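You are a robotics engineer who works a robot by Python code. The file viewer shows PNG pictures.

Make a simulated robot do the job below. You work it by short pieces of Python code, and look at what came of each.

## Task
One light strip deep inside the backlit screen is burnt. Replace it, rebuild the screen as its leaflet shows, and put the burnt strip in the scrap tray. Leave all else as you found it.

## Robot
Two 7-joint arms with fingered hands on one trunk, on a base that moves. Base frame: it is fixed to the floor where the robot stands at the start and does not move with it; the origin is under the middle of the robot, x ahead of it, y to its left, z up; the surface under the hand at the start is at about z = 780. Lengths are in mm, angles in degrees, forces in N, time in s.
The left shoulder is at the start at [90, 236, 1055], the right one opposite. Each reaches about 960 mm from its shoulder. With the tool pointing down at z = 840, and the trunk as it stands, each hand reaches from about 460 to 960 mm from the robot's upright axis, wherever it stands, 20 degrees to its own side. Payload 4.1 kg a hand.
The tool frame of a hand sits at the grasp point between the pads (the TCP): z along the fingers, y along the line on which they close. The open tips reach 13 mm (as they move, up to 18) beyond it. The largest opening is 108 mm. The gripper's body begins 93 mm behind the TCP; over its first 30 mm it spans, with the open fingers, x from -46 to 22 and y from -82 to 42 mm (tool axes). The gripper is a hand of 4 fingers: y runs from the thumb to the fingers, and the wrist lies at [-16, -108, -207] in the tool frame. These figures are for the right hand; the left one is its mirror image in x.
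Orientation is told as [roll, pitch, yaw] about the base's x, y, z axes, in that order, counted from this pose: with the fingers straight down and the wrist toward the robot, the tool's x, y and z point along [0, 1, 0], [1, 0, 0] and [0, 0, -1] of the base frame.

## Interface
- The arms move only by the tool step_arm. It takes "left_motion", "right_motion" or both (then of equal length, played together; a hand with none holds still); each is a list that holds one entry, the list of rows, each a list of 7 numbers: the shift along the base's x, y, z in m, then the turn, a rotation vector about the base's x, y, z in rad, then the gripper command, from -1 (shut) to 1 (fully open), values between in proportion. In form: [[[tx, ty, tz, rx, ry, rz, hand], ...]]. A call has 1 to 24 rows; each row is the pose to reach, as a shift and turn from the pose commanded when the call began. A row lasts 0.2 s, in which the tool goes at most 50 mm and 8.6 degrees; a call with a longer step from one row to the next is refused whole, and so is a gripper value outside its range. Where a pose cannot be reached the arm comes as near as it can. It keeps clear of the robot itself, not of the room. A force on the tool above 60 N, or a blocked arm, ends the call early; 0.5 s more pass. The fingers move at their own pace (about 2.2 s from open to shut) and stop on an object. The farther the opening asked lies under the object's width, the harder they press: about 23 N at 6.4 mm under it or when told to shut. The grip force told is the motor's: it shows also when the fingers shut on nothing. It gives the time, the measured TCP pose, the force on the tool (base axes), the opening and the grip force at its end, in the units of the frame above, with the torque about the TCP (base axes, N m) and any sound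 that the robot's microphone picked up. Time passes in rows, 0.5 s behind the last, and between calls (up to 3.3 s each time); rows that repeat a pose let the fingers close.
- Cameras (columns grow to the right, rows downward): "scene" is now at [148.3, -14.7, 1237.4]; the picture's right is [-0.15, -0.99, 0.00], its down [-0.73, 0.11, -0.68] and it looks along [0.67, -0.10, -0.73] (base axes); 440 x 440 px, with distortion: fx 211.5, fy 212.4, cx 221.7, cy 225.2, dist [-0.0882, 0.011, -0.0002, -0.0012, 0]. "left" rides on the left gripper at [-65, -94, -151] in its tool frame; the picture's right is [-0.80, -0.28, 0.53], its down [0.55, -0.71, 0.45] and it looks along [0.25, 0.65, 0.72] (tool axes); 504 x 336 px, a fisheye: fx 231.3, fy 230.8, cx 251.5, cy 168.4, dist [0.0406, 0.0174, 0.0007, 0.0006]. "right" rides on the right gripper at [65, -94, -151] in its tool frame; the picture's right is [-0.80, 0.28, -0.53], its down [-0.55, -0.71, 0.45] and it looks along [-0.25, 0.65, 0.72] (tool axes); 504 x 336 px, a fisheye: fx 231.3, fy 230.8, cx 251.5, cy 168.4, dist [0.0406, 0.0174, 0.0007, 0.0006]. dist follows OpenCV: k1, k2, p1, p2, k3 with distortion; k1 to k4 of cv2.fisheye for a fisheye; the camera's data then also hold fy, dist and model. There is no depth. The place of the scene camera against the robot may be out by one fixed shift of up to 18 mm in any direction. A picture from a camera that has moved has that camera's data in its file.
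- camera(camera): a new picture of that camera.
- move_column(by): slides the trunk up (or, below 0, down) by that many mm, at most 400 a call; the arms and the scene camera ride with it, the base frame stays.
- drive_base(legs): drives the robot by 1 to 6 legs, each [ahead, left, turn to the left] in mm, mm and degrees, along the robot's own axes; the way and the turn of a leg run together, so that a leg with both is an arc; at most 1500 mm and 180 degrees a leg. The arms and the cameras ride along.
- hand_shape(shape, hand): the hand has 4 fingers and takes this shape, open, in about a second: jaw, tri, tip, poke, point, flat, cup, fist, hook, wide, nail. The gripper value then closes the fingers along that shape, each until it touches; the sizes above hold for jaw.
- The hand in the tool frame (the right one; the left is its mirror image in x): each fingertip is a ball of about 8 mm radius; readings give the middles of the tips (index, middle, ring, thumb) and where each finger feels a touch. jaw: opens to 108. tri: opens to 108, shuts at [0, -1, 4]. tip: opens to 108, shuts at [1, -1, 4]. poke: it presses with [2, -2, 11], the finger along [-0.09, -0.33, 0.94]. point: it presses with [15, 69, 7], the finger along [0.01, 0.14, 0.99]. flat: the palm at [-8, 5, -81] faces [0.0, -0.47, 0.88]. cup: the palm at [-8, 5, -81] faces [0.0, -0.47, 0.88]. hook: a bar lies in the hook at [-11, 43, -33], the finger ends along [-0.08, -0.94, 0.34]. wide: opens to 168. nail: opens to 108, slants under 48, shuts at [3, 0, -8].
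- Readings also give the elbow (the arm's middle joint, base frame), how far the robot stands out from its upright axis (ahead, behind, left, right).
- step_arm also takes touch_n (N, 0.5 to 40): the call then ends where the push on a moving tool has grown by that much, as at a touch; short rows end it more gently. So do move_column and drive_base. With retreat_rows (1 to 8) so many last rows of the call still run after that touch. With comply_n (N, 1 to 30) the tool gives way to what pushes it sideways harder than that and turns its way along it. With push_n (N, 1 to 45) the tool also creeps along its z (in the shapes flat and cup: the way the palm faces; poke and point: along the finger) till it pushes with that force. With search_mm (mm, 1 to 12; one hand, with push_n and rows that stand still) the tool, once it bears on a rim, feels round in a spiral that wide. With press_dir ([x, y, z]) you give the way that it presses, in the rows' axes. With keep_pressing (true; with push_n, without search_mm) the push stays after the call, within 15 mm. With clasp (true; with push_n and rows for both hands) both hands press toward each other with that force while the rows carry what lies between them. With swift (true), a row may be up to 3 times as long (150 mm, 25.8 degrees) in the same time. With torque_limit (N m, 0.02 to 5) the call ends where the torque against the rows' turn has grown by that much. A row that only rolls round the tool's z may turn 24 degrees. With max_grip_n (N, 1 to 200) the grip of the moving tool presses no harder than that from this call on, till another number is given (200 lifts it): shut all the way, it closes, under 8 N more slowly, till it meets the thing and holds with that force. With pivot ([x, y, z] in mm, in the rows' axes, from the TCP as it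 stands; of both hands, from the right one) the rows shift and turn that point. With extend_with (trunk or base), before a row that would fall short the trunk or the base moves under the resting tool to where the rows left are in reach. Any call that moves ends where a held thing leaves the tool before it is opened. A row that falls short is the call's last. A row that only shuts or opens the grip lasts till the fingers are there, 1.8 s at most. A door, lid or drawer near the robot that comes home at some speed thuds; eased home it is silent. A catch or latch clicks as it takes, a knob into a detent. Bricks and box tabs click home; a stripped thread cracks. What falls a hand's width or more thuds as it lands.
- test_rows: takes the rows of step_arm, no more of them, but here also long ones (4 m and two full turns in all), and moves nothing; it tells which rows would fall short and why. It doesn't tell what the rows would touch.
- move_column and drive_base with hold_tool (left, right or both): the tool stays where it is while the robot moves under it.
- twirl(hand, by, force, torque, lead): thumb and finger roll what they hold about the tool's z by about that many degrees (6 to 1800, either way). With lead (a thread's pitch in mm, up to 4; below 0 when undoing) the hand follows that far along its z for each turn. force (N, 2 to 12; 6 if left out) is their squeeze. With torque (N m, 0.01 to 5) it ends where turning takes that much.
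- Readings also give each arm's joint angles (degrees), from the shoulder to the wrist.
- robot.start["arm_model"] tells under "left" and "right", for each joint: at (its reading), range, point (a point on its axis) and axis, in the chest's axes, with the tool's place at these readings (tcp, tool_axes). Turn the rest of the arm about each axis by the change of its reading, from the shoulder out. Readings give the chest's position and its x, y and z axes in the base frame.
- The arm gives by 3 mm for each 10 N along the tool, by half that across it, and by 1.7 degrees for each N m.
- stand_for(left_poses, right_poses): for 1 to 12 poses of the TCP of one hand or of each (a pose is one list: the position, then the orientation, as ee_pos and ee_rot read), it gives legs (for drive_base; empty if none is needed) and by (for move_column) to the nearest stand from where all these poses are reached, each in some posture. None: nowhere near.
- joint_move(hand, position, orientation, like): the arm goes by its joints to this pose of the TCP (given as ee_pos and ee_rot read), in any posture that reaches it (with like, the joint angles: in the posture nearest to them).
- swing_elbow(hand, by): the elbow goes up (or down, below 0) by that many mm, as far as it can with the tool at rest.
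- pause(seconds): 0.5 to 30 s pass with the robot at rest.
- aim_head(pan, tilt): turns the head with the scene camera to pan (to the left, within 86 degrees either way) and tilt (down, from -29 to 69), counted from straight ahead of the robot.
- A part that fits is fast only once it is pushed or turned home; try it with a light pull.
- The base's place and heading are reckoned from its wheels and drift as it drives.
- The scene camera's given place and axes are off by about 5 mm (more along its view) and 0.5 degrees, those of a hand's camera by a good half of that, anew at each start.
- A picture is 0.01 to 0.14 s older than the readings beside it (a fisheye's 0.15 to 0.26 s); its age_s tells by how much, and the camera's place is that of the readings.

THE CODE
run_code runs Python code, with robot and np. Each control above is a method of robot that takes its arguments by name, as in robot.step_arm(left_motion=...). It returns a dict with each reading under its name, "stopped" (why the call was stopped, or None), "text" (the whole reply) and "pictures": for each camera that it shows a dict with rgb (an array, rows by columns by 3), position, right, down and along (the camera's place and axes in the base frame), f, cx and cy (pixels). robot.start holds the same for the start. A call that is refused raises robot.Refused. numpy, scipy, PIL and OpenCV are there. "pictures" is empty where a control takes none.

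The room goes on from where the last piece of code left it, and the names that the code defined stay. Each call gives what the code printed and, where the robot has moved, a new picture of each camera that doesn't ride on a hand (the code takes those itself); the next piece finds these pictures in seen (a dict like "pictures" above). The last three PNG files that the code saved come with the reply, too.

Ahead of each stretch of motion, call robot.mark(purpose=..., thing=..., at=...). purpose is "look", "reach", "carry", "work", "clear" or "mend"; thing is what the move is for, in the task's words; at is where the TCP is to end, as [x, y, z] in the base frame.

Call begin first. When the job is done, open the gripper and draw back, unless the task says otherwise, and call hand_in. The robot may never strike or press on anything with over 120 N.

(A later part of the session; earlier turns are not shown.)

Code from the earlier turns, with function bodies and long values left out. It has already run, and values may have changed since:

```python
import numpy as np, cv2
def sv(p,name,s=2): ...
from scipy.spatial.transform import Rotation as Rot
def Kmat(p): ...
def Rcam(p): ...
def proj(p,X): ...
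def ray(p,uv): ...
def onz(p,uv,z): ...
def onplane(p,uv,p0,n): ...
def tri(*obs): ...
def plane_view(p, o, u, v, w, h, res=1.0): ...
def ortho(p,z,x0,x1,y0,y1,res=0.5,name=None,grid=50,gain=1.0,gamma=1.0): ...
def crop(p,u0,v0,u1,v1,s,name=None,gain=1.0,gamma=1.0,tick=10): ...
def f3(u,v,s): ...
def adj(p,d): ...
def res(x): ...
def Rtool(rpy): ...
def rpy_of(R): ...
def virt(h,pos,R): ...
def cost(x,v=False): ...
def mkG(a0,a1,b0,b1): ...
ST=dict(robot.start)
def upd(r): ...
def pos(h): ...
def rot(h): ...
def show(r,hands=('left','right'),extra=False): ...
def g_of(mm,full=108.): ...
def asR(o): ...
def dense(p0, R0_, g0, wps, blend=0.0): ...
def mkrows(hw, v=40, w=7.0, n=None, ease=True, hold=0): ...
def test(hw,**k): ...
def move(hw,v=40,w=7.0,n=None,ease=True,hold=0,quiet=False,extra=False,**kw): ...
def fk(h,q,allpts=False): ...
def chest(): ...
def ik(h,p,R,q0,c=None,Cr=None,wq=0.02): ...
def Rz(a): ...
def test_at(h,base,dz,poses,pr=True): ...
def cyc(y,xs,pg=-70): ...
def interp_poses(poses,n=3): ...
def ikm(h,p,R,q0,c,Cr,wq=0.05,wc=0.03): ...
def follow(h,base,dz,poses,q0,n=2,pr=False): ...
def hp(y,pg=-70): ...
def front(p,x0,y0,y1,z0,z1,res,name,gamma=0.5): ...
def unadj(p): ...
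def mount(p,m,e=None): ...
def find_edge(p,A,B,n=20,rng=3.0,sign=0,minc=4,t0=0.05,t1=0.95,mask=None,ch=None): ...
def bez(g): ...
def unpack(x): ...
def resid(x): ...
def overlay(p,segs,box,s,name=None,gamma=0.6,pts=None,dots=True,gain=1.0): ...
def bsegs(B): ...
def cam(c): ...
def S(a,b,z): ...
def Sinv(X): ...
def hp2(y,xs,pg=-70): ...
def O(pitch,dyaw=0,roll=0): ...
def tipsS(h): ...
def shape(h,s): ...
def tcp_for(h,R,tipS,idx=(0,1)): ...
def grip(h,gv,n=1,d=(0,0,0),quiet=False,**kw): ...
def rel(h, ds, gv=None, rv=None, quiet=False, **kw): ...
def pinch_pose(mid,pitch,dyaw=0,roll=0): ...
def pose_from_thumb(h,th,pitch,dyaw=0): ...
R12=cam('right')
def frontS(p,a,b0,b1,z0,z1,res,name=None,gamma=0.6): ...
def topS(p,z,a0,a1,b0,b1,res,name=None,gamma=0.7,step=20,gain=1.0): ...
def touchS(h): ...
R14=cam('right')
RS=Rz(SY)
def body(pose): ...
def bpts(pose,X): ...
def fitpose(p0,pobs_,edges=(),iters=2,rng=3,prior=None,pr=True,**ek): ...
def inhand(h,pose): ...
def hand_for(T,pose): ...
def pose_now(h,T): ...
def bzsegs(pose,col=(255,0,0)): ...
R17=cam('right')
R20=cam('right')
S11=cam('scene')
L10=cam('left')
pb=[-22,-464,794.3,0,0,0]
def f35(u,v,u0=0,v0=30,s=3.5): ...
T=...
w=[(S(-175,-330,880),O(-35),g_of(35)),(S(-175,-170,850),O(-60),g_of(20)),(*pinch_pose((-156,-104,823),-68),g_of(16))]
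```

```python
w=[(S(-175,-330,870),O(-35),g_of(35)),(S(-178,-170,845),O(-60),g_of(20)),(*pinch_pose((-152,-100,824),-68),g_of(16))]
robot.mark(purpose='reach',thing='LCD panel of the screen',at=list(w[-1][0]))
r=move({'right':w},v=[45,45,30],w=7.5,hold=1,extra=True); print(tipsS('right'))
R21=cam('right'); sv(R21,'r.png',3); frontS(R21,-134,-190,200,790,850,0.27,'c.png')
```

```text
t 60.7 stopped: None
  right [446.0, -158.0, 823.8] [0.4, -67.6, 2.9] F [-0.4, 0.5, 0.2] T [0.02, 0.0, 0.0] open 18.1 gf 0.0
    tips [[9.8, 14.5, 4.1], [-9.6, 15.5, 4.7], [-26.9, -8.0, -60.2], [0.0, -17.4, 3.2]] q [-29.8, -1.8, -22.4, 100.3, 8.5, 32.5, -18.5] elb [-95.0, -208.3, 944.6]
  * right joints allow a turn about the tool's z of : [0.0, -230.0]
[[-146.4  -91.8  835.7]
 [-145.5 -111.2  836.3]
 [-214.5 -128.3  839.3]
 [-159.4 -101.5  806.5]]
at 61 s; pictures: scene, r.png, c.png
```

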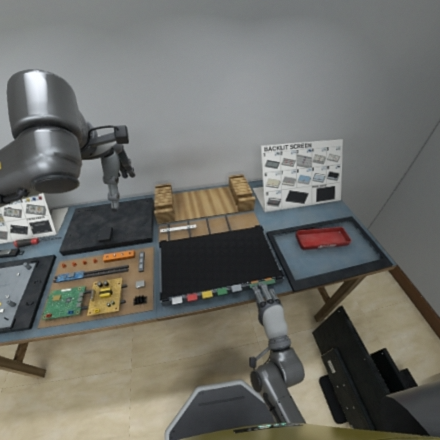

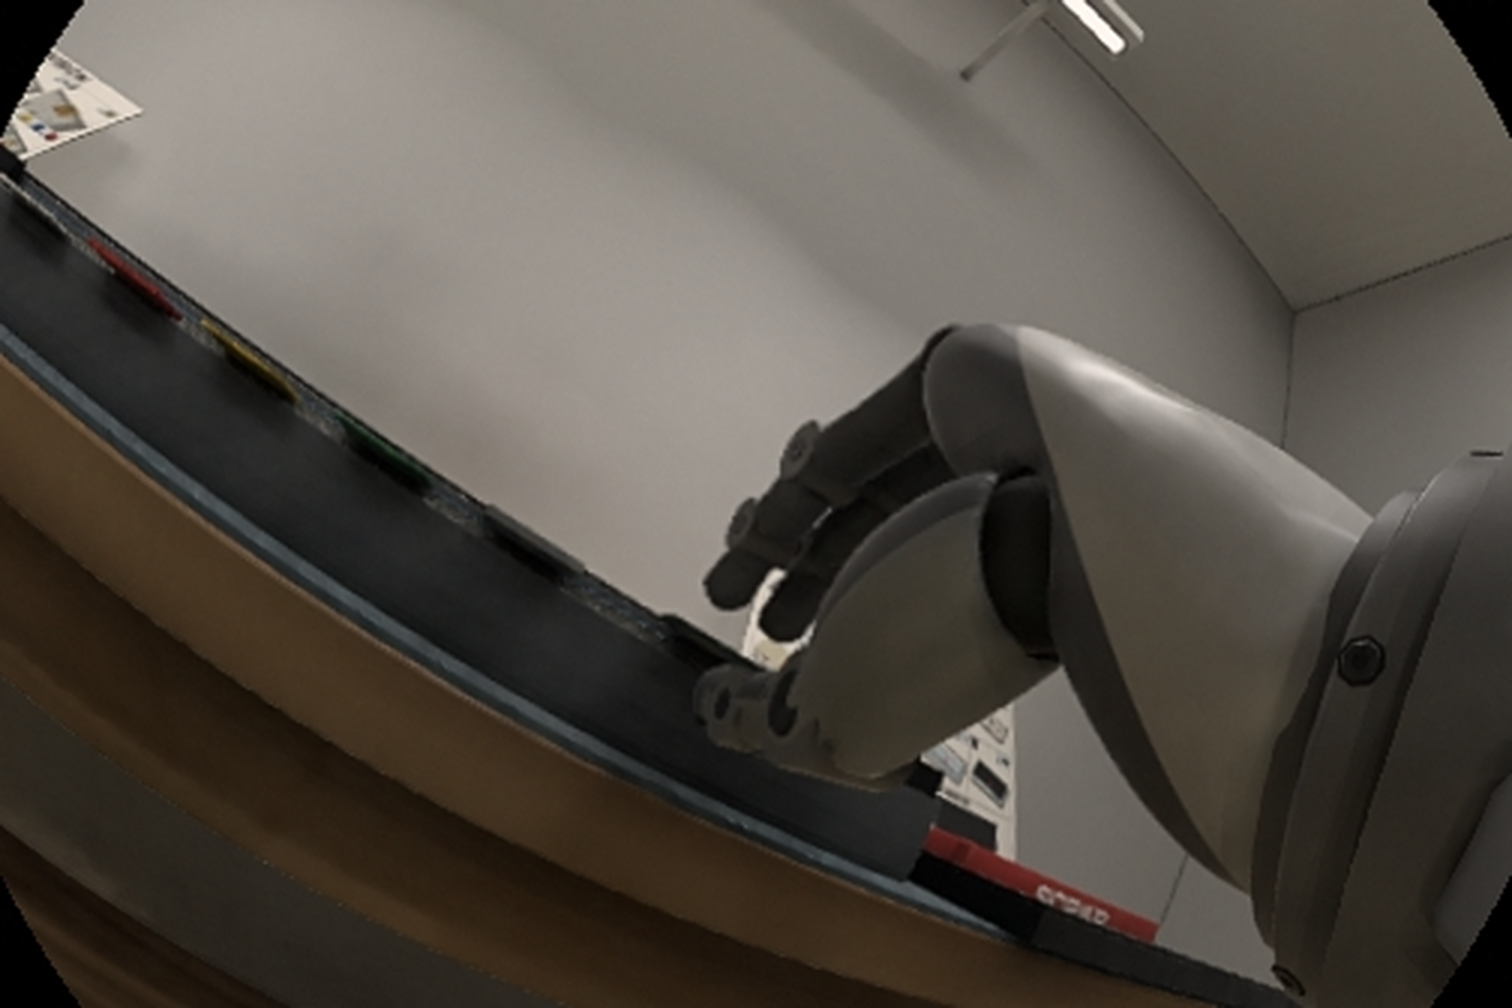

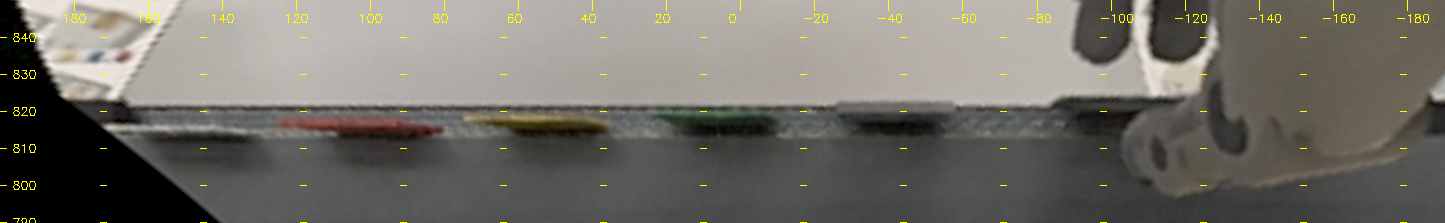

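```python
def arc(th,b,R=253,piv=(130,822),off=0,dyaw=0):
    t=np.radians(th); return pinch_pose((piv[0]-R*np.cos(t),b,piv[1]+R*np.sin(t)),-90+th+off,dyaw)
def test_long(h,poses,g=-1.):
    rows=[[*map(float,(p-pos(h))/1000),*map(float,Rot.from_matrix(R@rot(h).T).as_rotvec()),g] for p,R in poses]
    t=robot.test_rows(**{h+'_motion':[rows]})['text'].split('\n')[0]; print(t[:330]); return t
def hpath(b): return [arc(0,b,off=22),arc(10,b,off=12),arc(22,b),arc(35,b),arc(50,b),arc(70,b),arc(90,b),pinch_pose((160,b,1135),0),pinch_pose((298,b,1135),0),pinch_pose((298,b,1045),0),pinch_pose((215,b,1025),-22)]
test_long('right',hpath(-99))
c,Cr=chest(); q=np.array(ST['right_joint angles'])
for p,R in hpath(-99):
    q,e=ikm('right',p,R,q,c,Cr); print(q.round(0),round(e,1))
```

```text
right hand would fall short: row 5, 6, 7, 8, 9, 10, 11 (row 5: joint 5 at its end (1 is at the shoulder); short by 7.0 mm and 2.0 degrees; another posture of the arm reaches the last pose; with extend_with the robot looks for a place from which the rows are in reach)
[-25.  -1. -23.  98.  14.  31. -23.] 0.0
[-27.  -1. -23. 108.  18.  23. -28.] 0.0
[-27.  -4. -22. 117.  21.  13. -33.] 0.0
[-23. -14. -19. 125. -10. -15.  -8.] 0.1
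[ -3.  -4. -22. 129. -23. -53.  14.] 0.1
[ 26.   1. -15. 120. -10. -89.  17.] 0.0
[  48.    3.   -7.   93.    3. -101.   17.] 0.1
[  57.    6.   -6.   86.    7. -103.   19.] 0.1
[ 79.   9. -11.  35.  17. -73.  17.] 0.2
[ 73.   7. -13.  33.  16. -65.  18.] 0.0
[ 41.   5. -13.  84.  -4. -64.  24.] 0.0
at 61 s; pictures: scene
```

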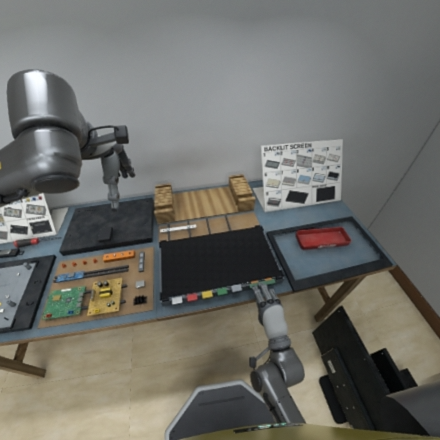

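```python
def slant(pr,ang):  # turn the hand about its closing axis through the pinch
    p,R=pr; c0=p+R@np.array([-0.5,0,3.6]); R2=R@Rot.from_euler('y',ang,degrees=True).as_matrix(); return c0-R2@np.array([-0.5,0,3.6]),R2
def hfine(b): return [arc(0,b,off=22)]+[arc(t,b,off=max(0,22-t)) for t in (6,12,18,24,30,36,42,48,55,62,70,80,90)]+[pinch_pose((160,b,1135),0),pinch_pose((298,b,1135),0),pinch_pose((298,b,1045),0),pinch_pose((215,b,1025),-22)]
for ang in (0,-8,8,-16,16,-25,25):
    print(ang,end=' '); test_long('right',[slant(w,ang) for w in hfine(-99)])
```

```text
0 right hand would fall short: row 10, 11, 12, 13, 14, 15, 16, 17, 18 (row 10: joint 5 at its end (1 is at the shoulder); short by 30.0 mm and 7.0 degrees; another posture of the arm reaches the last pose; with extend_with the robot looks for a place from which the rows are in reach)
-8 right hand would fall short: row 10, 11, 12, 13, 14, 15, 16, 17, 18 (row 10: joint 5 at its end (1 is at the shoulder); short by 17.0 mm and 4.0 degrees; another posture of the arm reaches the last pose; with extend_with the robot looks for a place from which the rows are in reach)
8 every row is in reach
-16 right hand would fall short: row 12, 13, 14, 15, 16, 17, 18 (row 12: joint 5, 7 at its end (1 is at the shoulder); short by 25.0 mm and 6.0 degrees; another posture of the arm reaches the last pose; with extend_with the robot looks for a place from which the rows are in reach)
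16 every row is in reach
-25 right hand would fall short: row 13, 14, 15, 16, 17, 18 (row 13: joint 5, 7 at its end (1 is at the shoulder); short by 22.0 mm and 6.0 degrees; another posture of the arm reaches the last pose; with extend_with the robot looks for a place from which the rows are in reach)
25 every row is in reach
at 61 s; pictures: scene
```

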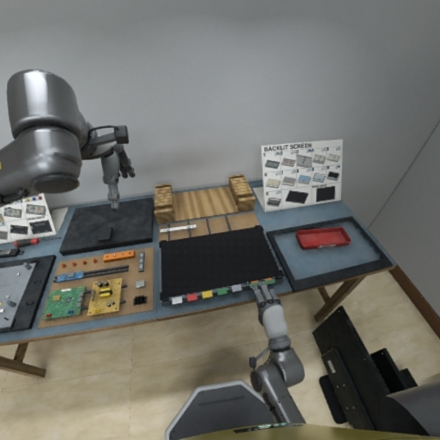

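```python
SL=14
def pinch_pose(mid,pitch,dyaw=0,roll=0):
    R=O(pitch,dyaw,roll); return S(*mid)-R@np.array([0,-0.8,3.6]),R
def slant(pr,ang):
    p,R=pr; o=np.array([0,-0.8,3.6]); c0=p+R@o; R2=R@Rot.from_euler('y',ang,degrees=True).as_matrix(); return c0-R2@o,R2
w=[slant(pinch_pose((-124.3,-100,822.7),-68),SL)]
robot.mark(purpose='reach',thing='LCD panel of the screen',at=list(w[-1][0]))
r=move({'right':w},v=8,w=5,hold=1,touch_n=5); print(tipsS('right'),ST['right_joint angles'])
```

```text
t 62.8 stopped: stopped in row 6 (right hand): the force on the tool changed by as much as was asked; the commanded pose now lies on the row's line, as far along as the tool got
  right [474.8, -156.3, 825.7] [12.7, -68.3, 4.1] F [0.2, 0.4, 0.1] T [0.0, -0.01, 0.01] open 18.3 gf 0.0
  * right joints allow a turn about the tool's z of : [30.0, -260.0]
  * stopped in row 6 (right hand) : the force on the tool changed by as much as was asked; the commanded pose now lies on the row's line, as far along as the tool got
[[-120.   -91.   838.5]
 [-114.9 -109.7  837.6]
 [-178.5 -141.6  837.8]
 [-130.4 -100.9  808.4]] [-22.3, 9.7, -25.9, 98.1, 11.9, 32.1, -7.0]
at 63 s; pictures: scene
```

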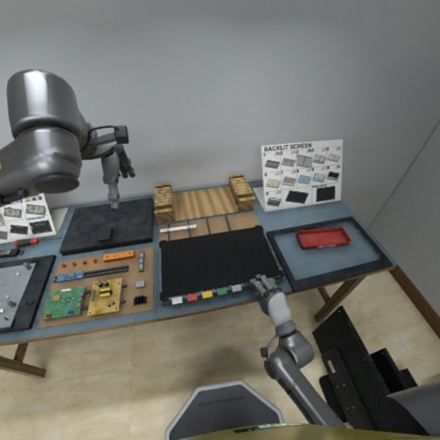

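```python
robot.mark(purpose='reach',thing='LCD panel of the screen',at=list(pos('right')))
r=grip('right',-1,n=3); print(touchS('right'))
R22=cam('right'); crop(R22,120,130,340,300,6,'c.png',gamma=0.55)
```

```text
t 64.7 stopped: None
  right [471.8, -156.5, 826.6] [12.8, -68.3, 3.9] F [-7.0, -0.4, 1.4] T [0.05, -0.06, 0.02] open 0.0 gf 23.2
  * left_mean force : [0.04, -0.06, -0.01]
  * right_mean force : [-3.78, -0.3, 0.26]
  * right_touch : [[5.3, -1.0, 4.9], [-4.4, 1.0, 8.9], None, [-0.9, -8.2, 1.4]]
  * right joints allow a turn about the tool's z of : [30.0, -260.0]
[[-125.9  -95.3  829. ]
 [-122.2 -107.2  829.1]
 [-186.8 -143.   840.6]
 [-130.9 -100.   816.2]]
[[-127.0, -95.3, 824.3], [-120.6, -103.8, 824.0], None, [-131.5, -102.2, 818.4]]
at 65 s; pictures: scene, c.png
```

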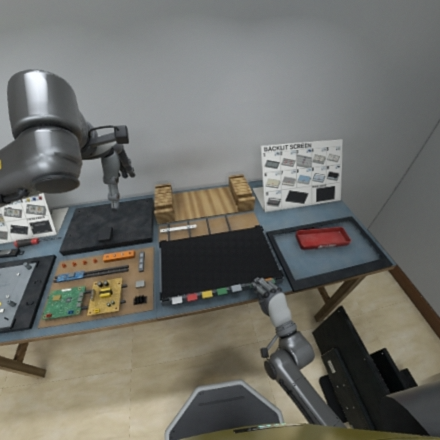

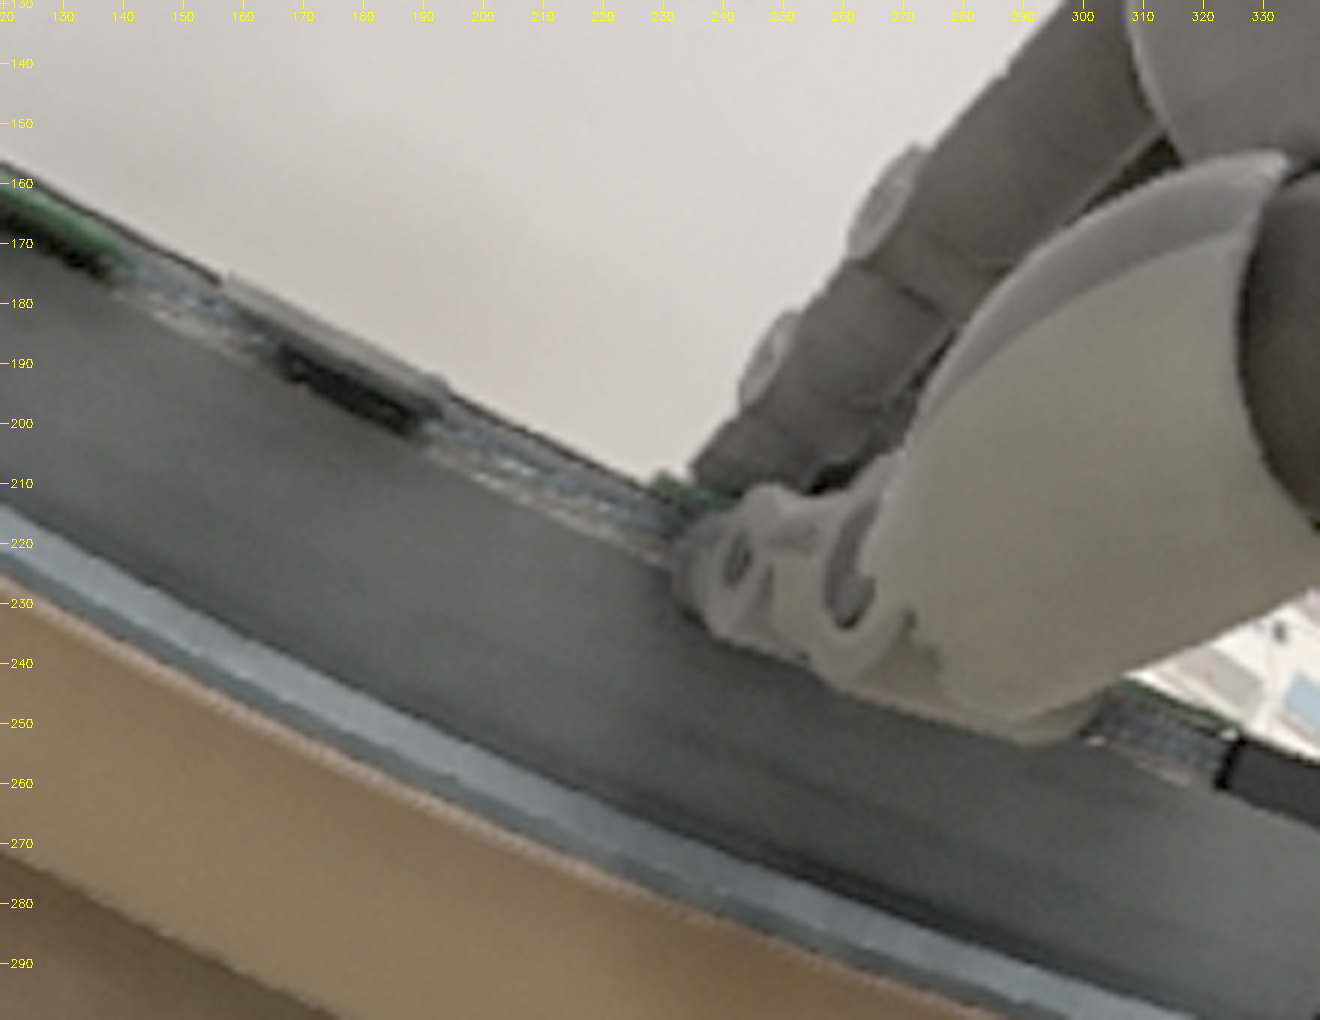

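```python
def midS(h):
    t=np.array(ST[h+'_fingertips']); m=(t[:2].mean(0)+t[3])/2; return Sinv(pos(h)+rot(h)@m)
print(midS('right'))
def arc2(th,b,a0=-127.5,z0=822.7,off=0,sl=SL,piv=130):
    Rr=piv-a0; t=np.radians(th); return slant(pinch_pose((piv-Rr*np.cos(t),b,z0+Rr*np.sin(t)),-90+th+off),sl)
w=[arc2(2,-100.5,off=20),arc2(6,-100.5,off=12)]
robot.mark(purpose='carry',thing='LCD panel of the screen',at=list(w[-1][0]))
r=move({'right':w},v=[4,7],w=3,hold=4,ease=False,touch_n=15); print(tipsS('right'),touchS('right'))
R23=cam('right'); sv(R23,'r.png',3)
```

```text
[-127.47 -100.62  822.64]
t 67.1 stopped: None
  right [474.2, -155.4, 849.1] [13.6, -71.9, 4.0] F [-2.3, 0.4, -1.6] T [-0.01, 0.0, -0.03] open 0.0 gf 16.5
  * left_mean force : [-0.25, 0.22, 0.17]
  * right_mean force : [-1.39, -0.4, -1.22]
  * right_touch : [[9.1, -2.6, 5.0], [-9.3, -0.8, 4.9], None, [1.2, -4.1, 1.6]]
  * right joints allow a turn about the tool's z of : [30.0, -250.0]
[[-124.8  -89.9  851.6]
 [-121.  -108.5  851.7]
 [-188.  -144.3  865.1]
 [-127.8  -99.   838.7]] [[-125.8, -90.6, 845.8], [-121.0, -108.4, 846.2], None, [-127.5, -99.1, 844.8]]
at 67 s; pictures: scene, r.png
```

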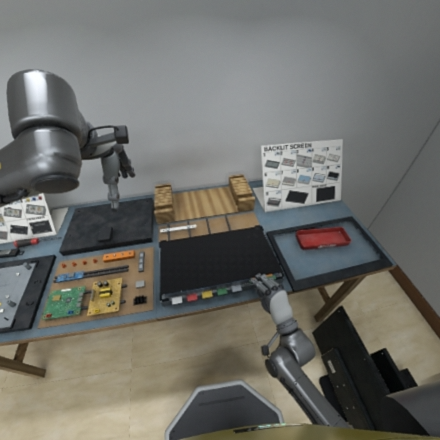

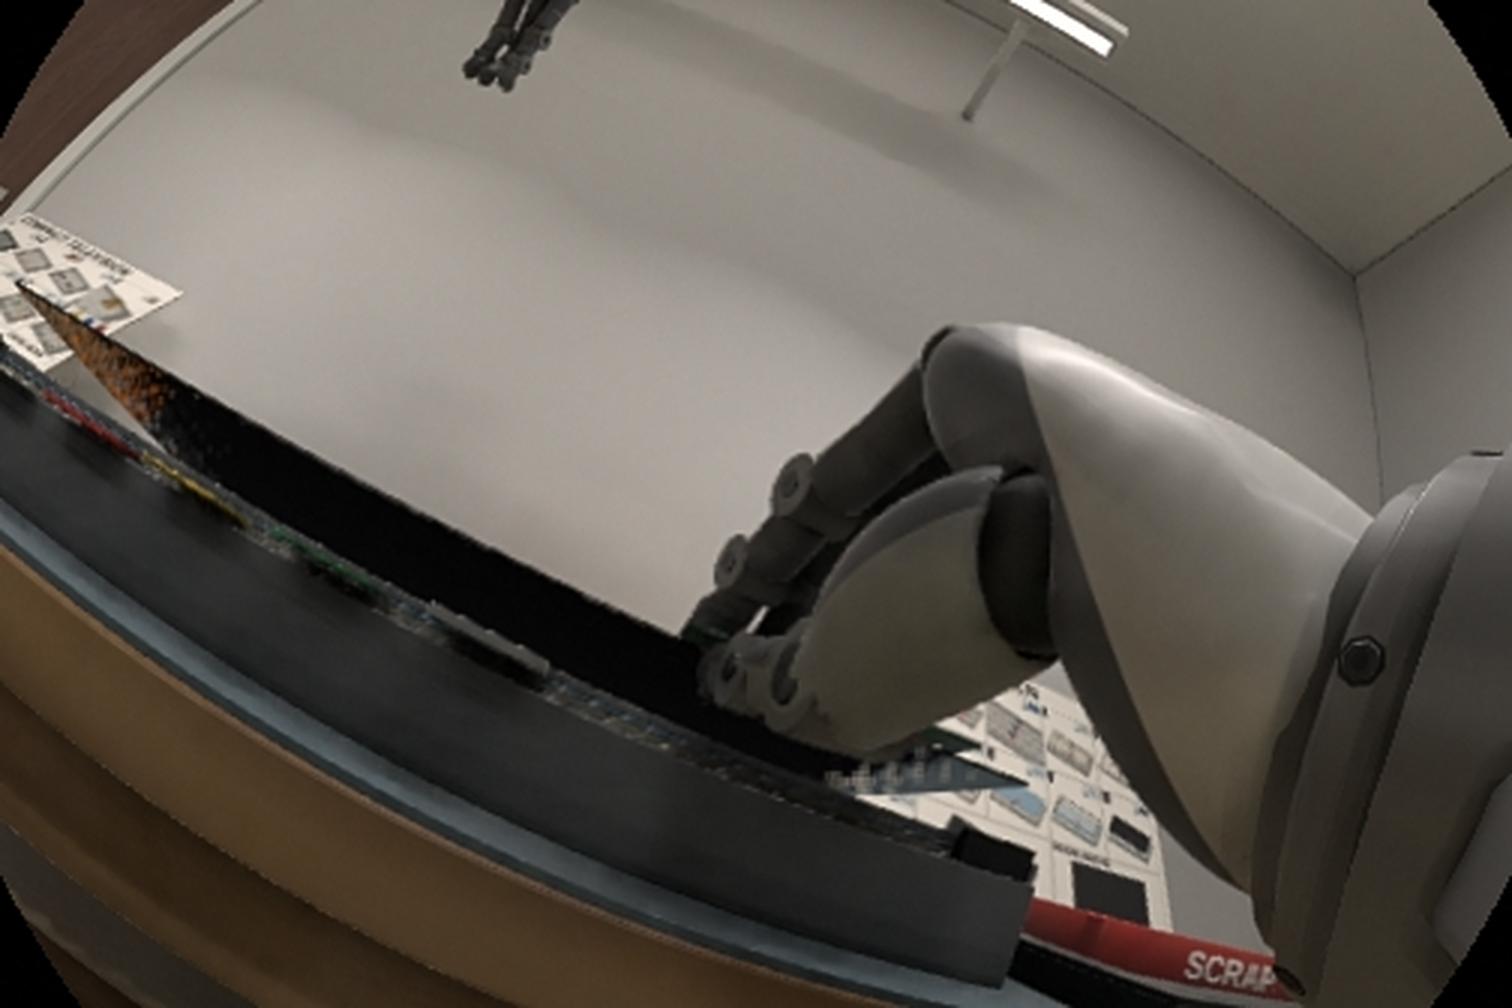

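```python
def arcp(th,b,Rr,off=0,sl=0,piv=(130,822.7)):
    t=np.radians(th); return slant(pinch_pose((piv[0]-Rr*np.cos(t),b,piv[1]+Rr*np.sin(t)),-90+th+off),sl)
def backoff(pr,d): return (pr[0]-pr[1][:,2]*d,pr[1])
def test2(wl,wr,g=-1.):
    mk=lambda h,poses:[[[*map(float,(p-pos(h))/1000),*map(float,Rot.from_matrix(R@rot(h).T).as_rotvec()),g] for p,R in poses]]
    t=robot.test_rows(left_motion=mk('left',wl),right_motion=mk('right',wr))['text']; print([k[:250] for k in t.split('\n') if 'fingertips' not in k])
for sl in (-14,-25,0):
    lw=[(S(-110,195,1100),O(-25)),(S(-140,160,990),O(-50)),backoff(arcp(15,100,228,3,sl),45),arcp(15,100,228,3,sl)]+[arcp(t,100,228,0,sl) for t in (22,30,38,46,55,65,75,85)]+[slant(pinch_pose((a,100,z),p),sl) for a,z,p in ((160,1110,0),(298,1110,0),(298,1020,0),(222,1000,-22))]
    rw=[arcp(t,-100,255,0,SL) for t in (9,12,15,15,22,30,38,46,55,65,75,85)]+[slant(pinch_pose((a,-100,z),p),SL) for a,z,p in ((160,1137,0),(298,1137,0),(298,1047,0),(212,1025,-22))]
    print(sl); test2(lw,rw)
```

```text
-14
['left hand would fall short: row 1, 2, 3 (row 1: joint 4, 6 at its end (1 is at the shoulder); short by 96.0 mm and 18.0 degrees; another posture of the arm reaches the last pose; with extend_with the robot looks for a place from which the rows are in']
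-25
['left hand would fall short: row 1, 2, 3 (row 1: joint 4, 6 at its end (1 is at the shoulder); short by 96.0 mm and 18.0 degrees; another posture of the arm reaches the last pose; with extend_with the robot looks for a place from which the rows are in']
0
['left hand would fall short: row 1, 2, 3, 4 (row 1: joint 4, 6 at its end (1 is at the shoulder); short by 96.0 mm and 18.0 degrees; another posture of the arm reaches the last pose; with extend_with the robot looks for a place from which the rows are']
at 67 s; pictures: scene
```

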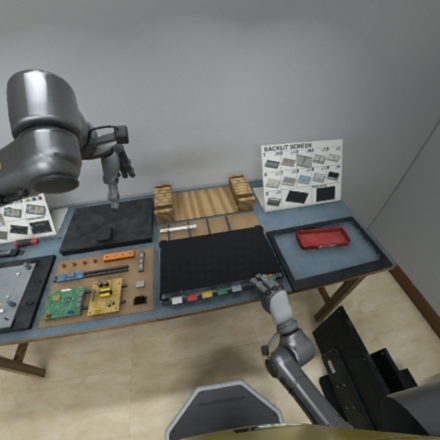

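```python
def lin(sl): return [(S(-25,195,1070),O(-12)),(S(-90,160,975),O(-38)),(S(-150,118,920),O(-60)),backoff(arcp(15,100,228,3,sl),50)]
for sl in (-14,-22):
    lw=lin(sl)+[arcp(15,100,228,3,sl)]+[arcp(t,100,228,0,sl) for t in (22,30,38,46,55,65,75,85)]+[slant(pinch_pose((a,100,z),p),sl) for a,z,p in ((160,1110,0),(298,1110,0),(298,1020,0),(222,1000,-22))]
    rw=[arcp(t,-100,255,0,SL) for t in (8,10,12,15,15,22,30,38,46,55,65,75,85)]+[slant(pinch_pose((a,-100,z),p),SL) for a,z,p in ((160,1137,0),(298,1137,0),(298,1047,0),(212,1025,-22))]
    print(sl); test2(lw,rw)
print(Sinv(lin(-14)[-1][0]))
```

```text
-14
['every row is in reach']
-22
['every row is in reach']
[-139.45  112.97  898.54]
at 67 s; pictures: scene
```

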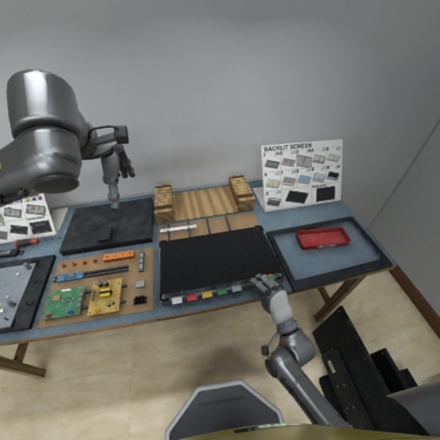

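```python
robot.mark(purpose='reach',thing='LCD panel of the screen',at=list(lin(-14)[-1][0]))
shape('left','tri')
li=lin(-14); gl=[g_of(80),g_of(50),g_of(30),g_of(24)]
lw=[(p,R,g_) for (p,R),g_ in zip(li,gl)]
rw=[arcp(8,-100,256.5,8,SL),arcp(11,-100,256.5,4,SL),arcp(14,-100,256.5,1,SL),arcp(15,-100,256.5,0,SL)]
r=move({'left':lw,'right':rw},v=[42,42,35,20],w=7,hold=2,extra=True); print(tipsS('left'),midS('right'),touchS('right'))
L11=cam('left'); R24=cam('right'); sv(L11,'l.png',3); sv(R24,'r.png',3)
```

```text
t 72.4 stopped: None
  left [448.4, 56.2, 897.8] [-13.6, -72.0, 3.3] F [0.1, -0.1, -0.2] T [0.02, -0.05, -0.02] open 26.6 gf 0.0
    tips [[-8.9, 19.0, 3.8], [9.6, 19.1, 3.4], [27.7, -8.7, -59.4], [1.1, -21.7, 2.8]] q [25.5, 33.1, -96.2, 95.1, -86.6, -93.6, 124.6] elb [237.4, 412.9, 993.7]
  right [480.9, -157.4, 891.9] [14.2, -74.9, 3.1] F [0.5, 0.4, -1.5] T [0.01, 0.0, 0.0] open 0.0 gf 23.2
    tips [[9.2, 2.6, 3.9], [-10.1, 3.0, 2.9], [-27.1, -3.7, -71.3], [1.5, -8.4, 3.0]] q [-22.2, 10.2, -25.6, 104.9, 10.4, 32.1, -6.5] elb [-54.6, -285.7, 935.7]
  * left_mean force : [-0.13, -0.08, 0.07]
  * right_mean force : [-0.01, 0.32, -1.67]
  * right_touch : [[10.8, -2.1, 4.6], [-9.9, -2.2, 3.7], None, [0.9, -3.3, 2.6]]
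  * left joints allow a turn about the tool's z of : [270.0, -110.0]
  * right joints allow a turn about the tool's z of : [30.0, -250.0]
[[-133.2  102.6  915.4]
 [-129.4  120.7  914.2]
 [-191.9  153.1  905.4]
 [-144.5  112.6  876.2]] [-118.73 -101.73  888.42] [[-119.6, -91.4, 889.4], [-115.7, -111.7, 888.2], None, [-119.5, -101.5, 888.1]]
at 72 s; pictures: scene, l.png, r.png
```

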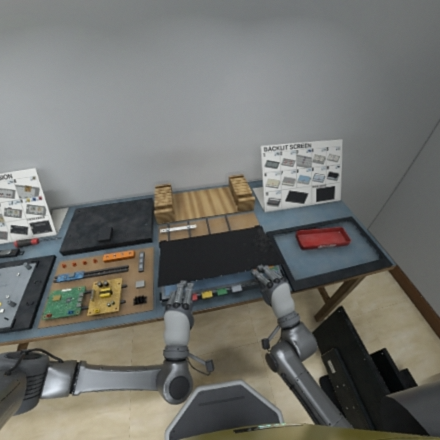

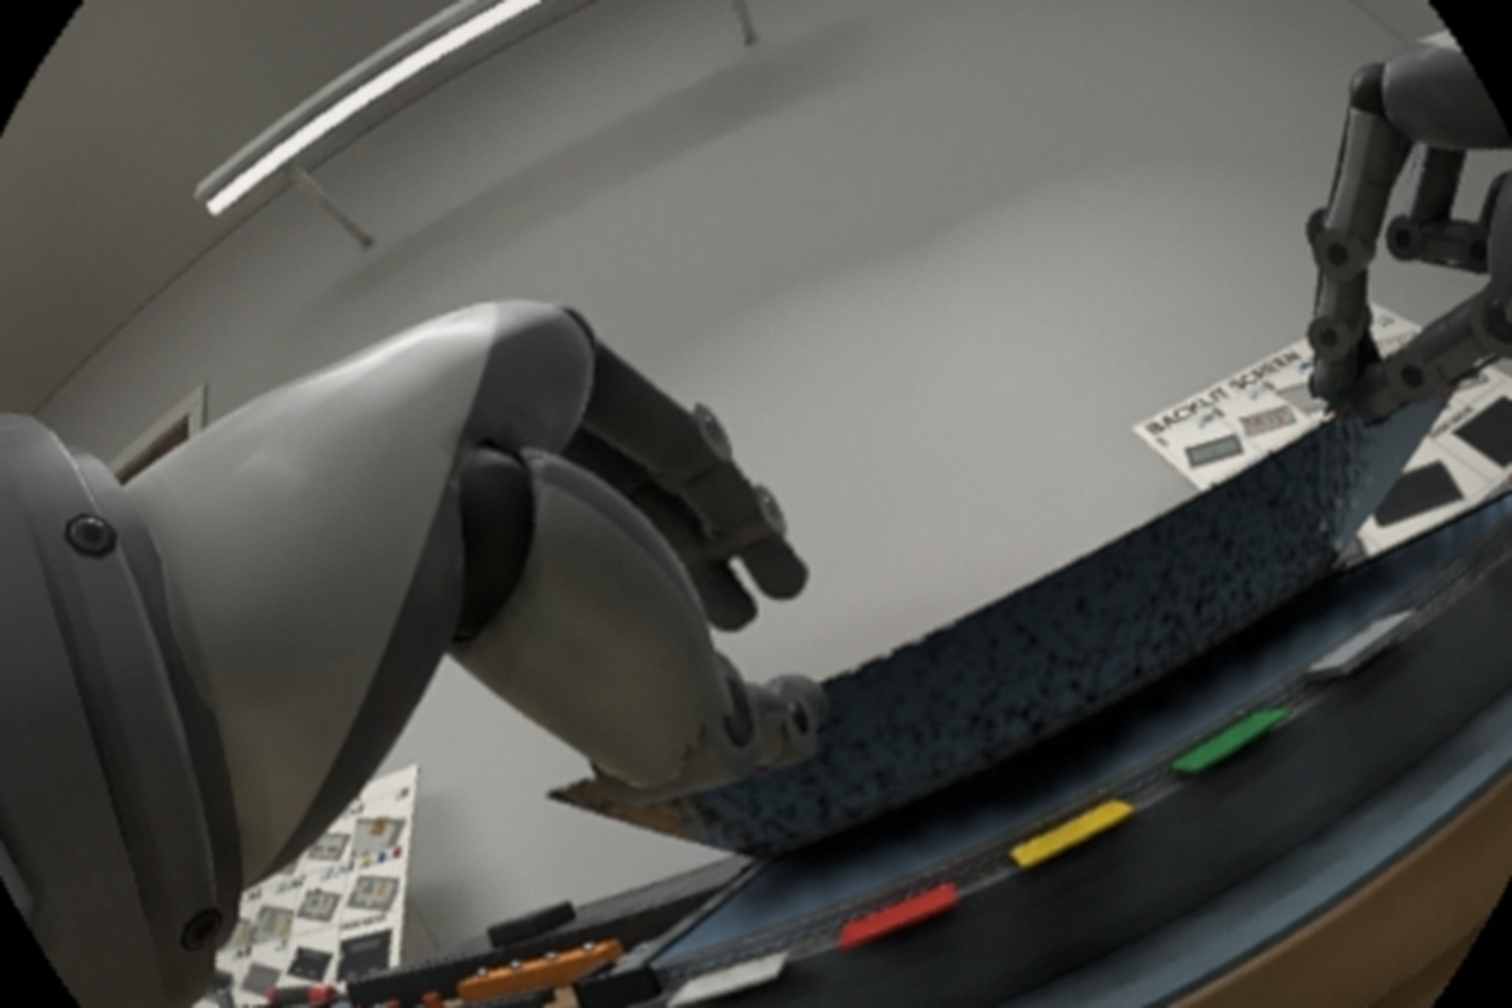

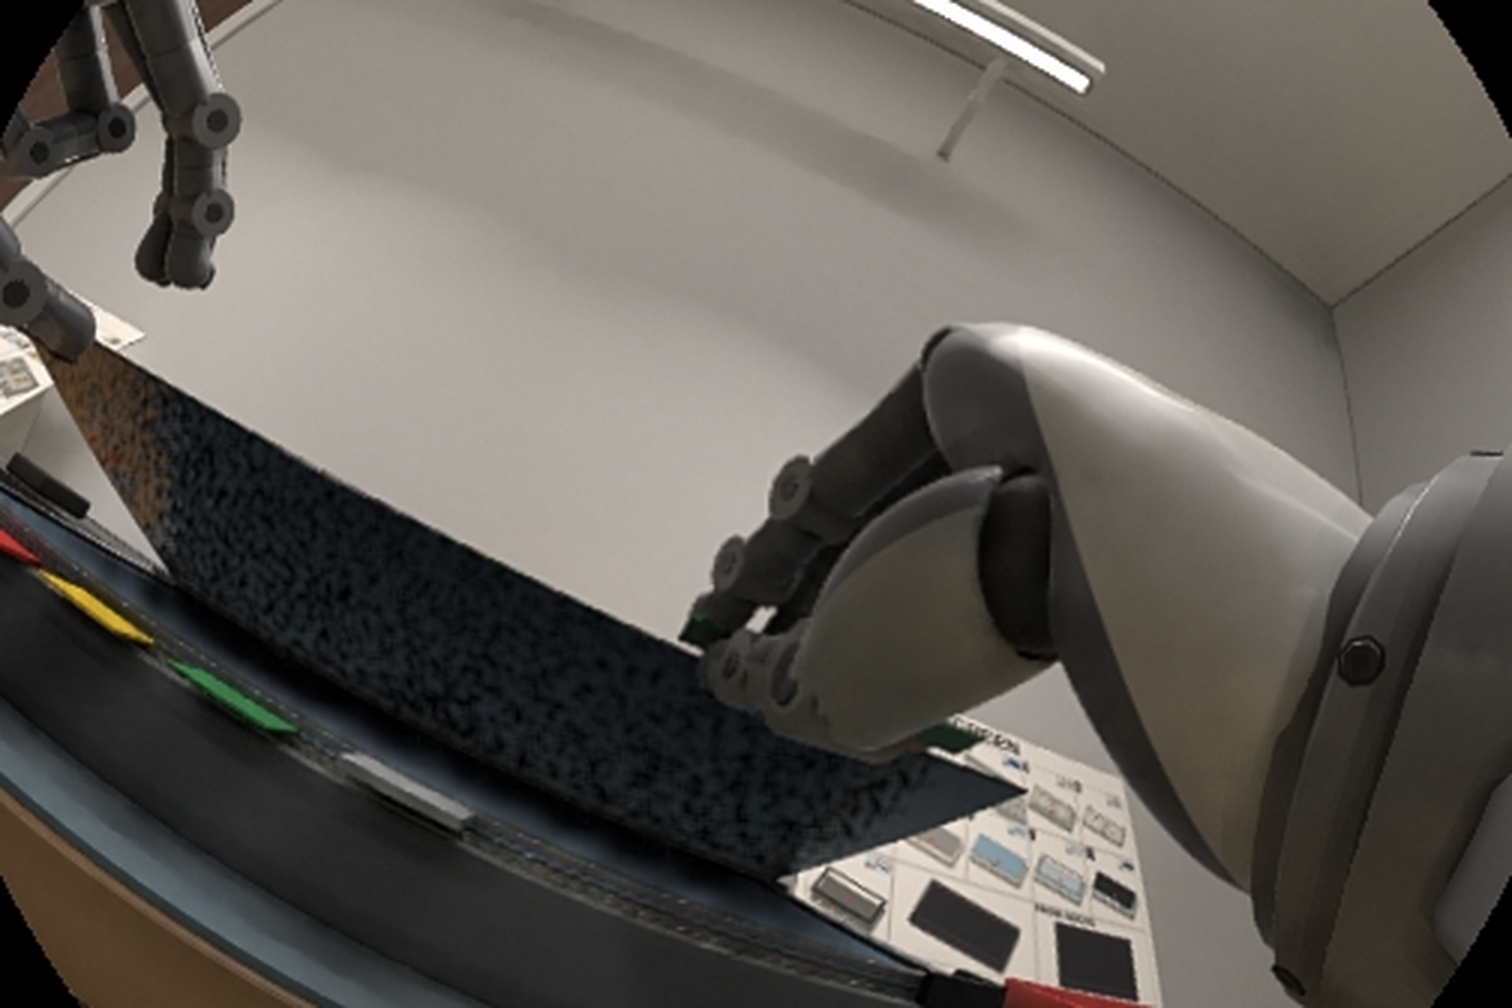

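```python
w=arcp(14.85,100,227,1,-14)
robot.mark(purpose='reach',thing='LCD panel of the screen',at=list(w[0]))
r=move({'left':[(*w,g_of(20))]},v=17,hold=1,quiet=True); print(tipsS('left'),r['left_force'],r.get('left_touch'))
r=grip('left',-1,n=3); print(touchS('left'),midS('left')); show(r,['right'])
L12=cam('left'); R25=cam('right'); sv(L12,'l.png',3)
```

```text
[[ -85.3   90.8  900.7]
 [ -81.4  111.7  898.6]
 [-143.5  143.3  889.5]
 [ -94.6  101.5  864.8]] [0.3, 0.0, 0.2] None
t 75.8 stopped: None
  left [495.8, 49.1, 884.3] [-13.4, -74.0, 2.7] F [0.4, -1.1, -0.2] T [0.06, -0.01, -0.06] open 0.3 gf 22.5
  * left_mean force : [-0.17, -0.03, -0.03]
  * left_touch : [[-3.7, 0.2, 3.8], [8.3, 0.0, 3.1], None, [-1.8, -2.2, 3.5]]
  * right_mean force : [0.29, 0.25, -0.59]
  * right_touch : [[10.3, -1.5, 4.1], [-10.3, -2.1, 4.1], None, [1.1, -3.0, 2.7]]
  * left joints allow a turn about the tool's z of : [270.0, -90.0]
[[ -89.2   97.7  886.8]
 [ -87.5  109.5  886.8]
 [-150.   143.6  894. ]
 [ -92.4  100.8  875.9]]
[[-91.0, 97.7, 883.7], [-88.8, 109.5, 882.9], None, [-91.5, 99.6, 881.4]] [-90.4  102.17 881.35]
t 75.8 stopped: None
  right [481.0, -157.4, 892.2] [14.3, -75.0, 2.9] F [0.1, 1.0, 0.2] T [0.01, -0.02, 0.0] open 0.0 gf 23.2
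  * left_mean force : [-0.17, -0.03, -0.03]
  * left_touch : [[-3.7, 0.2, 3.8], [8.3, 0.0, 3.1], None, [-1.8, -2.2, 3.5]]
  * right_mean force : [0.29, 0.25, -0.59]
  * right_touch : [[10.3, -1.5, 4.1], [-10.3, -2.1, 4.1], None, [1.1, -3.0, 2.7]]
  * left joints allow a turn about the tool's z of : [270.0, -90.0]
at 76 s; pictures: scene, l.png
```

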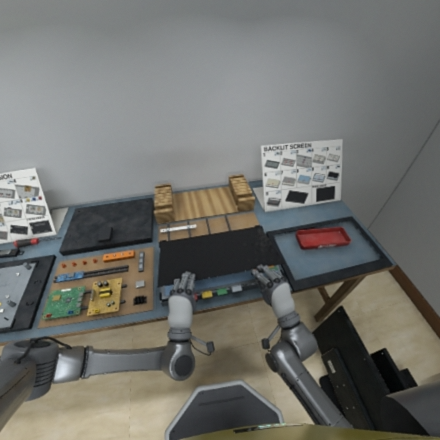

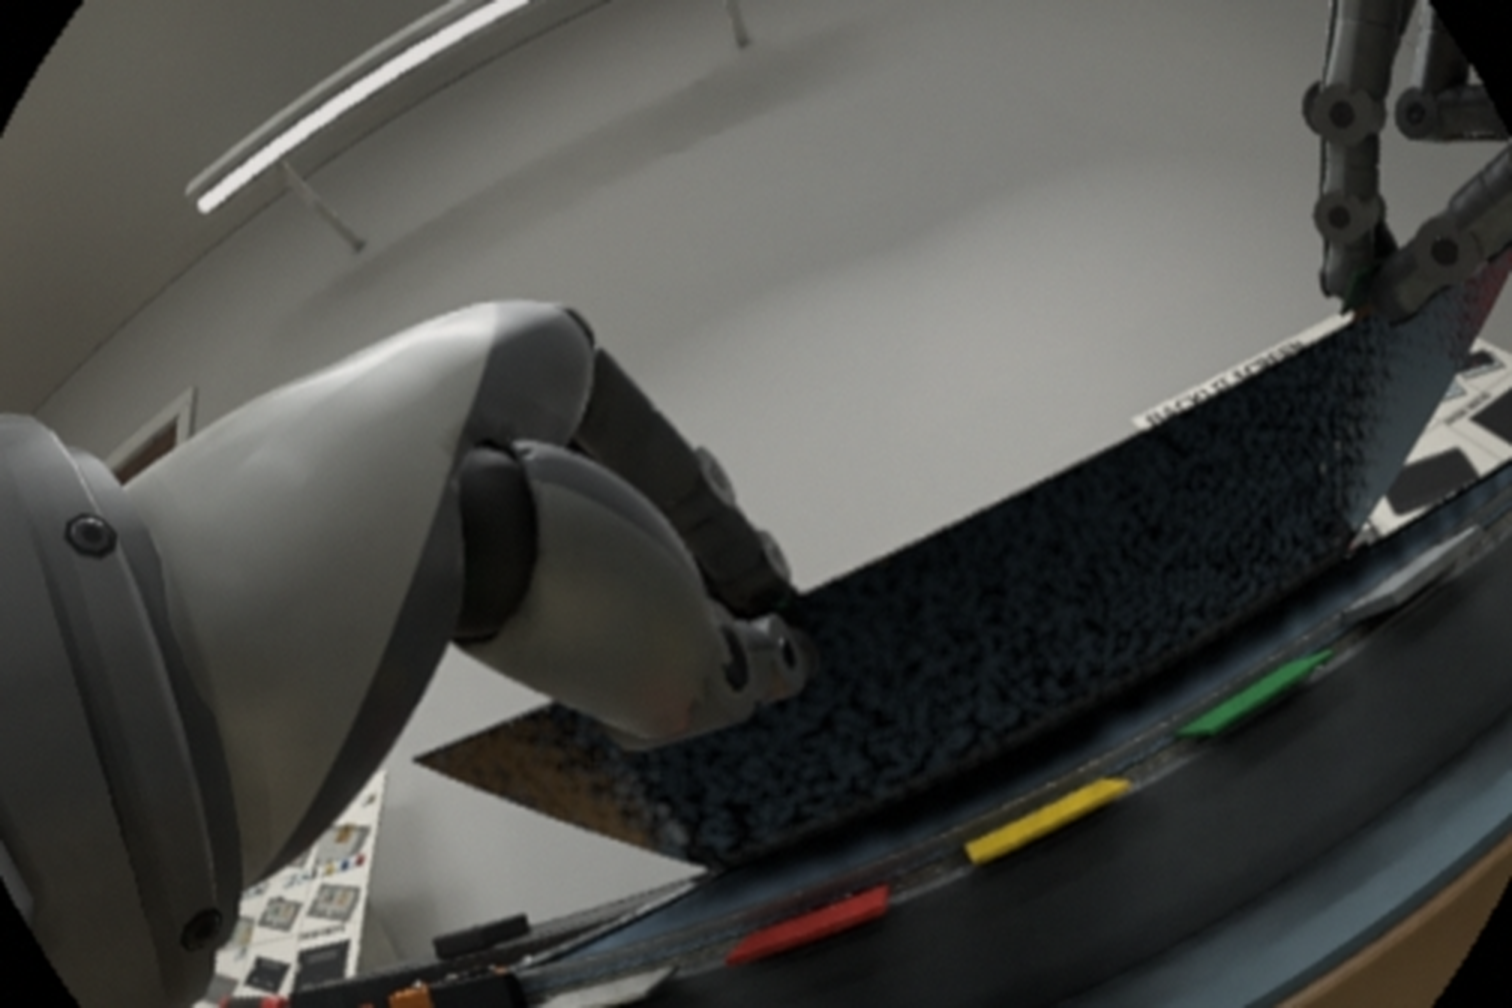

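```python
def spose(a,z,th,b=0,roll=0,yaw=0): return [a,b,z,roll,th,yaw]
def carry(Ts,poses,gv=None,**kw):
    hw={h:[hand_for(T,p) for p in poses] for h,T in Ts.items()}
    if kw.pop('dry',False): return test(hw,**{k:v for k,v in kw.items() if k in('v','w','n')})
    return move(hw,**kw)
def body(pose):
    # yaw about z, then roll about the a axis, then pitch about the b axis
    R=RS@Rot.from_euler('z',pose[5],degrees=True).as_matrix()@Rot.from_euler('x',pose[3],degrees=True).as_matrix()@Rot.from_euler('y',pose[4],degrees=True).as_matrix()
    return R,S(*pose[:3])
def pose_now(h,T):
    R=rot(h)@T[0]; t=pos(h)+rot(h)@T[1]; y,x,p=Rot.from_matrix(RS.T@R).as_euler('ZXY',degrees=True)
    return np.r_[Sinv(t),x,p,y]
p0=spose(129.5,822.7,14.85)
Ts={h:inhand(h,p0) for h in('left','right')}
path=[spose(129,822.7,t) for t in (22,30,38,46,54,62,70)]+[spose(130,826,78),spose(140,855,86),spose(190,885,90),spose(296,885,90)]
robot.mark(purpose='carry',thing='LCD panel of the screen',at=list(hand_for(Ts['right'],path[-1])[0]))
carry(Ts,path,v=28,w=6,dry=True)
r=carry(Ts,path,v=28,w=6,hold=1,extra=True)
L13=cam('left'); R26=cam('right'); S12=cam('scene')
def rect(pose,a0,a1,b0,b1,z=0,col=(255,0,0)):
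    c=[bpts(pose,k) for k in ((a0,b0,z),(a0,b1,z),(a1,b1,z),(a1,b0,z))]; return [(c[i],c[(i+1)%4],col) for i in range(4)]
slot=[(S(a,s*150,856),S(a,s*226,856),(0,255,0)) for a in (282,314) for s in (1,-1)]
pl=pose_now('right',Ts['right']); print(pl,pose_now('left',Ts['left']))
overlay(R26,rect(pl,-240,0,-207,207)+slot,(0,0,504,336),3,'r.png',gamma=0.8); overlay(L13,rect(pl,-240,0,-207,207)+slot,(0,0,504,336),3,'l.png',gamma=0.8)
```

```text
21 rows; every row is in reach
left fingertips at the last pose, as now bent (base frame): [[891.0, 67.0, 1114.0], [891.0, 80.0, 1111.0], [879.0, 113.0, 1174.0], [879.0, 69.0, 1114.0]]
right fingertips at the last pose, as now bent (base frame): [[903.0, -120.0, 1143.0], [904.0, -139.0, 1138.0], [899.0, -174.0, 1207.0], [891.0, -130.0, 1142.0]]
t 80.7 stopped: None
  left [889.1, 72.6, 1117.7] [-14.4, 1.1, 3.5] F [-1.0, 1.0, -2.8] T [-0.01, -0.04, -0.01] open 0.3 gf 23.3
    tips [[-9.7, 4.9, 3.4], [10.2, 4.4, 3.8], [26.4, -3.9, -71.1], [-0.8, -6.3, 2.3]] q [80.5, 27.8, -62.1, 57.0, 60.4, -60.6, 56.1] elb [467.7, 292.0, 1278.1]
  right [903.1, -131.9, 1143.6] [13.7, 0.2, 3.1] F [1.6, -1.3, -0.8] T [0.02, -0.01, -0.06] open 0.0 gf 23.0
    tips [[9.7, 2.8, 4.1], [-8.3, 3.0, 3.7], [-27.1, -3.7, -71.3], [0.3, -9.1, 1.6]] q [75.2, 15.5, -14.2, 44.6, 33.4, -74.2, 22.1] elb [468.8, -235.2, 1240.7]
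  * left_touch : [[-9.6, 0.4, 4.1], [9.8, 0.1, 2.9], None, [-1.3, -1.8, 3.1]]
  * right_touch : [[9.9, -2.2, 4.2], [-8.7, -2.0, 3.1], None, [0.4, -2.3, 2.9]]
  * left joints allow a turn about the tool's z of : [40.0, -40.0]
  * right joints allow a turn about the tool's z of : [40.0, -20.0]
[299.16  -0.16 883.69  -0.1   90.05  -0.19] [298.68  -1.24 886.72  -0.3   89.95   0.28]
at 81 s; pictures: scene, r.png, l.png
```

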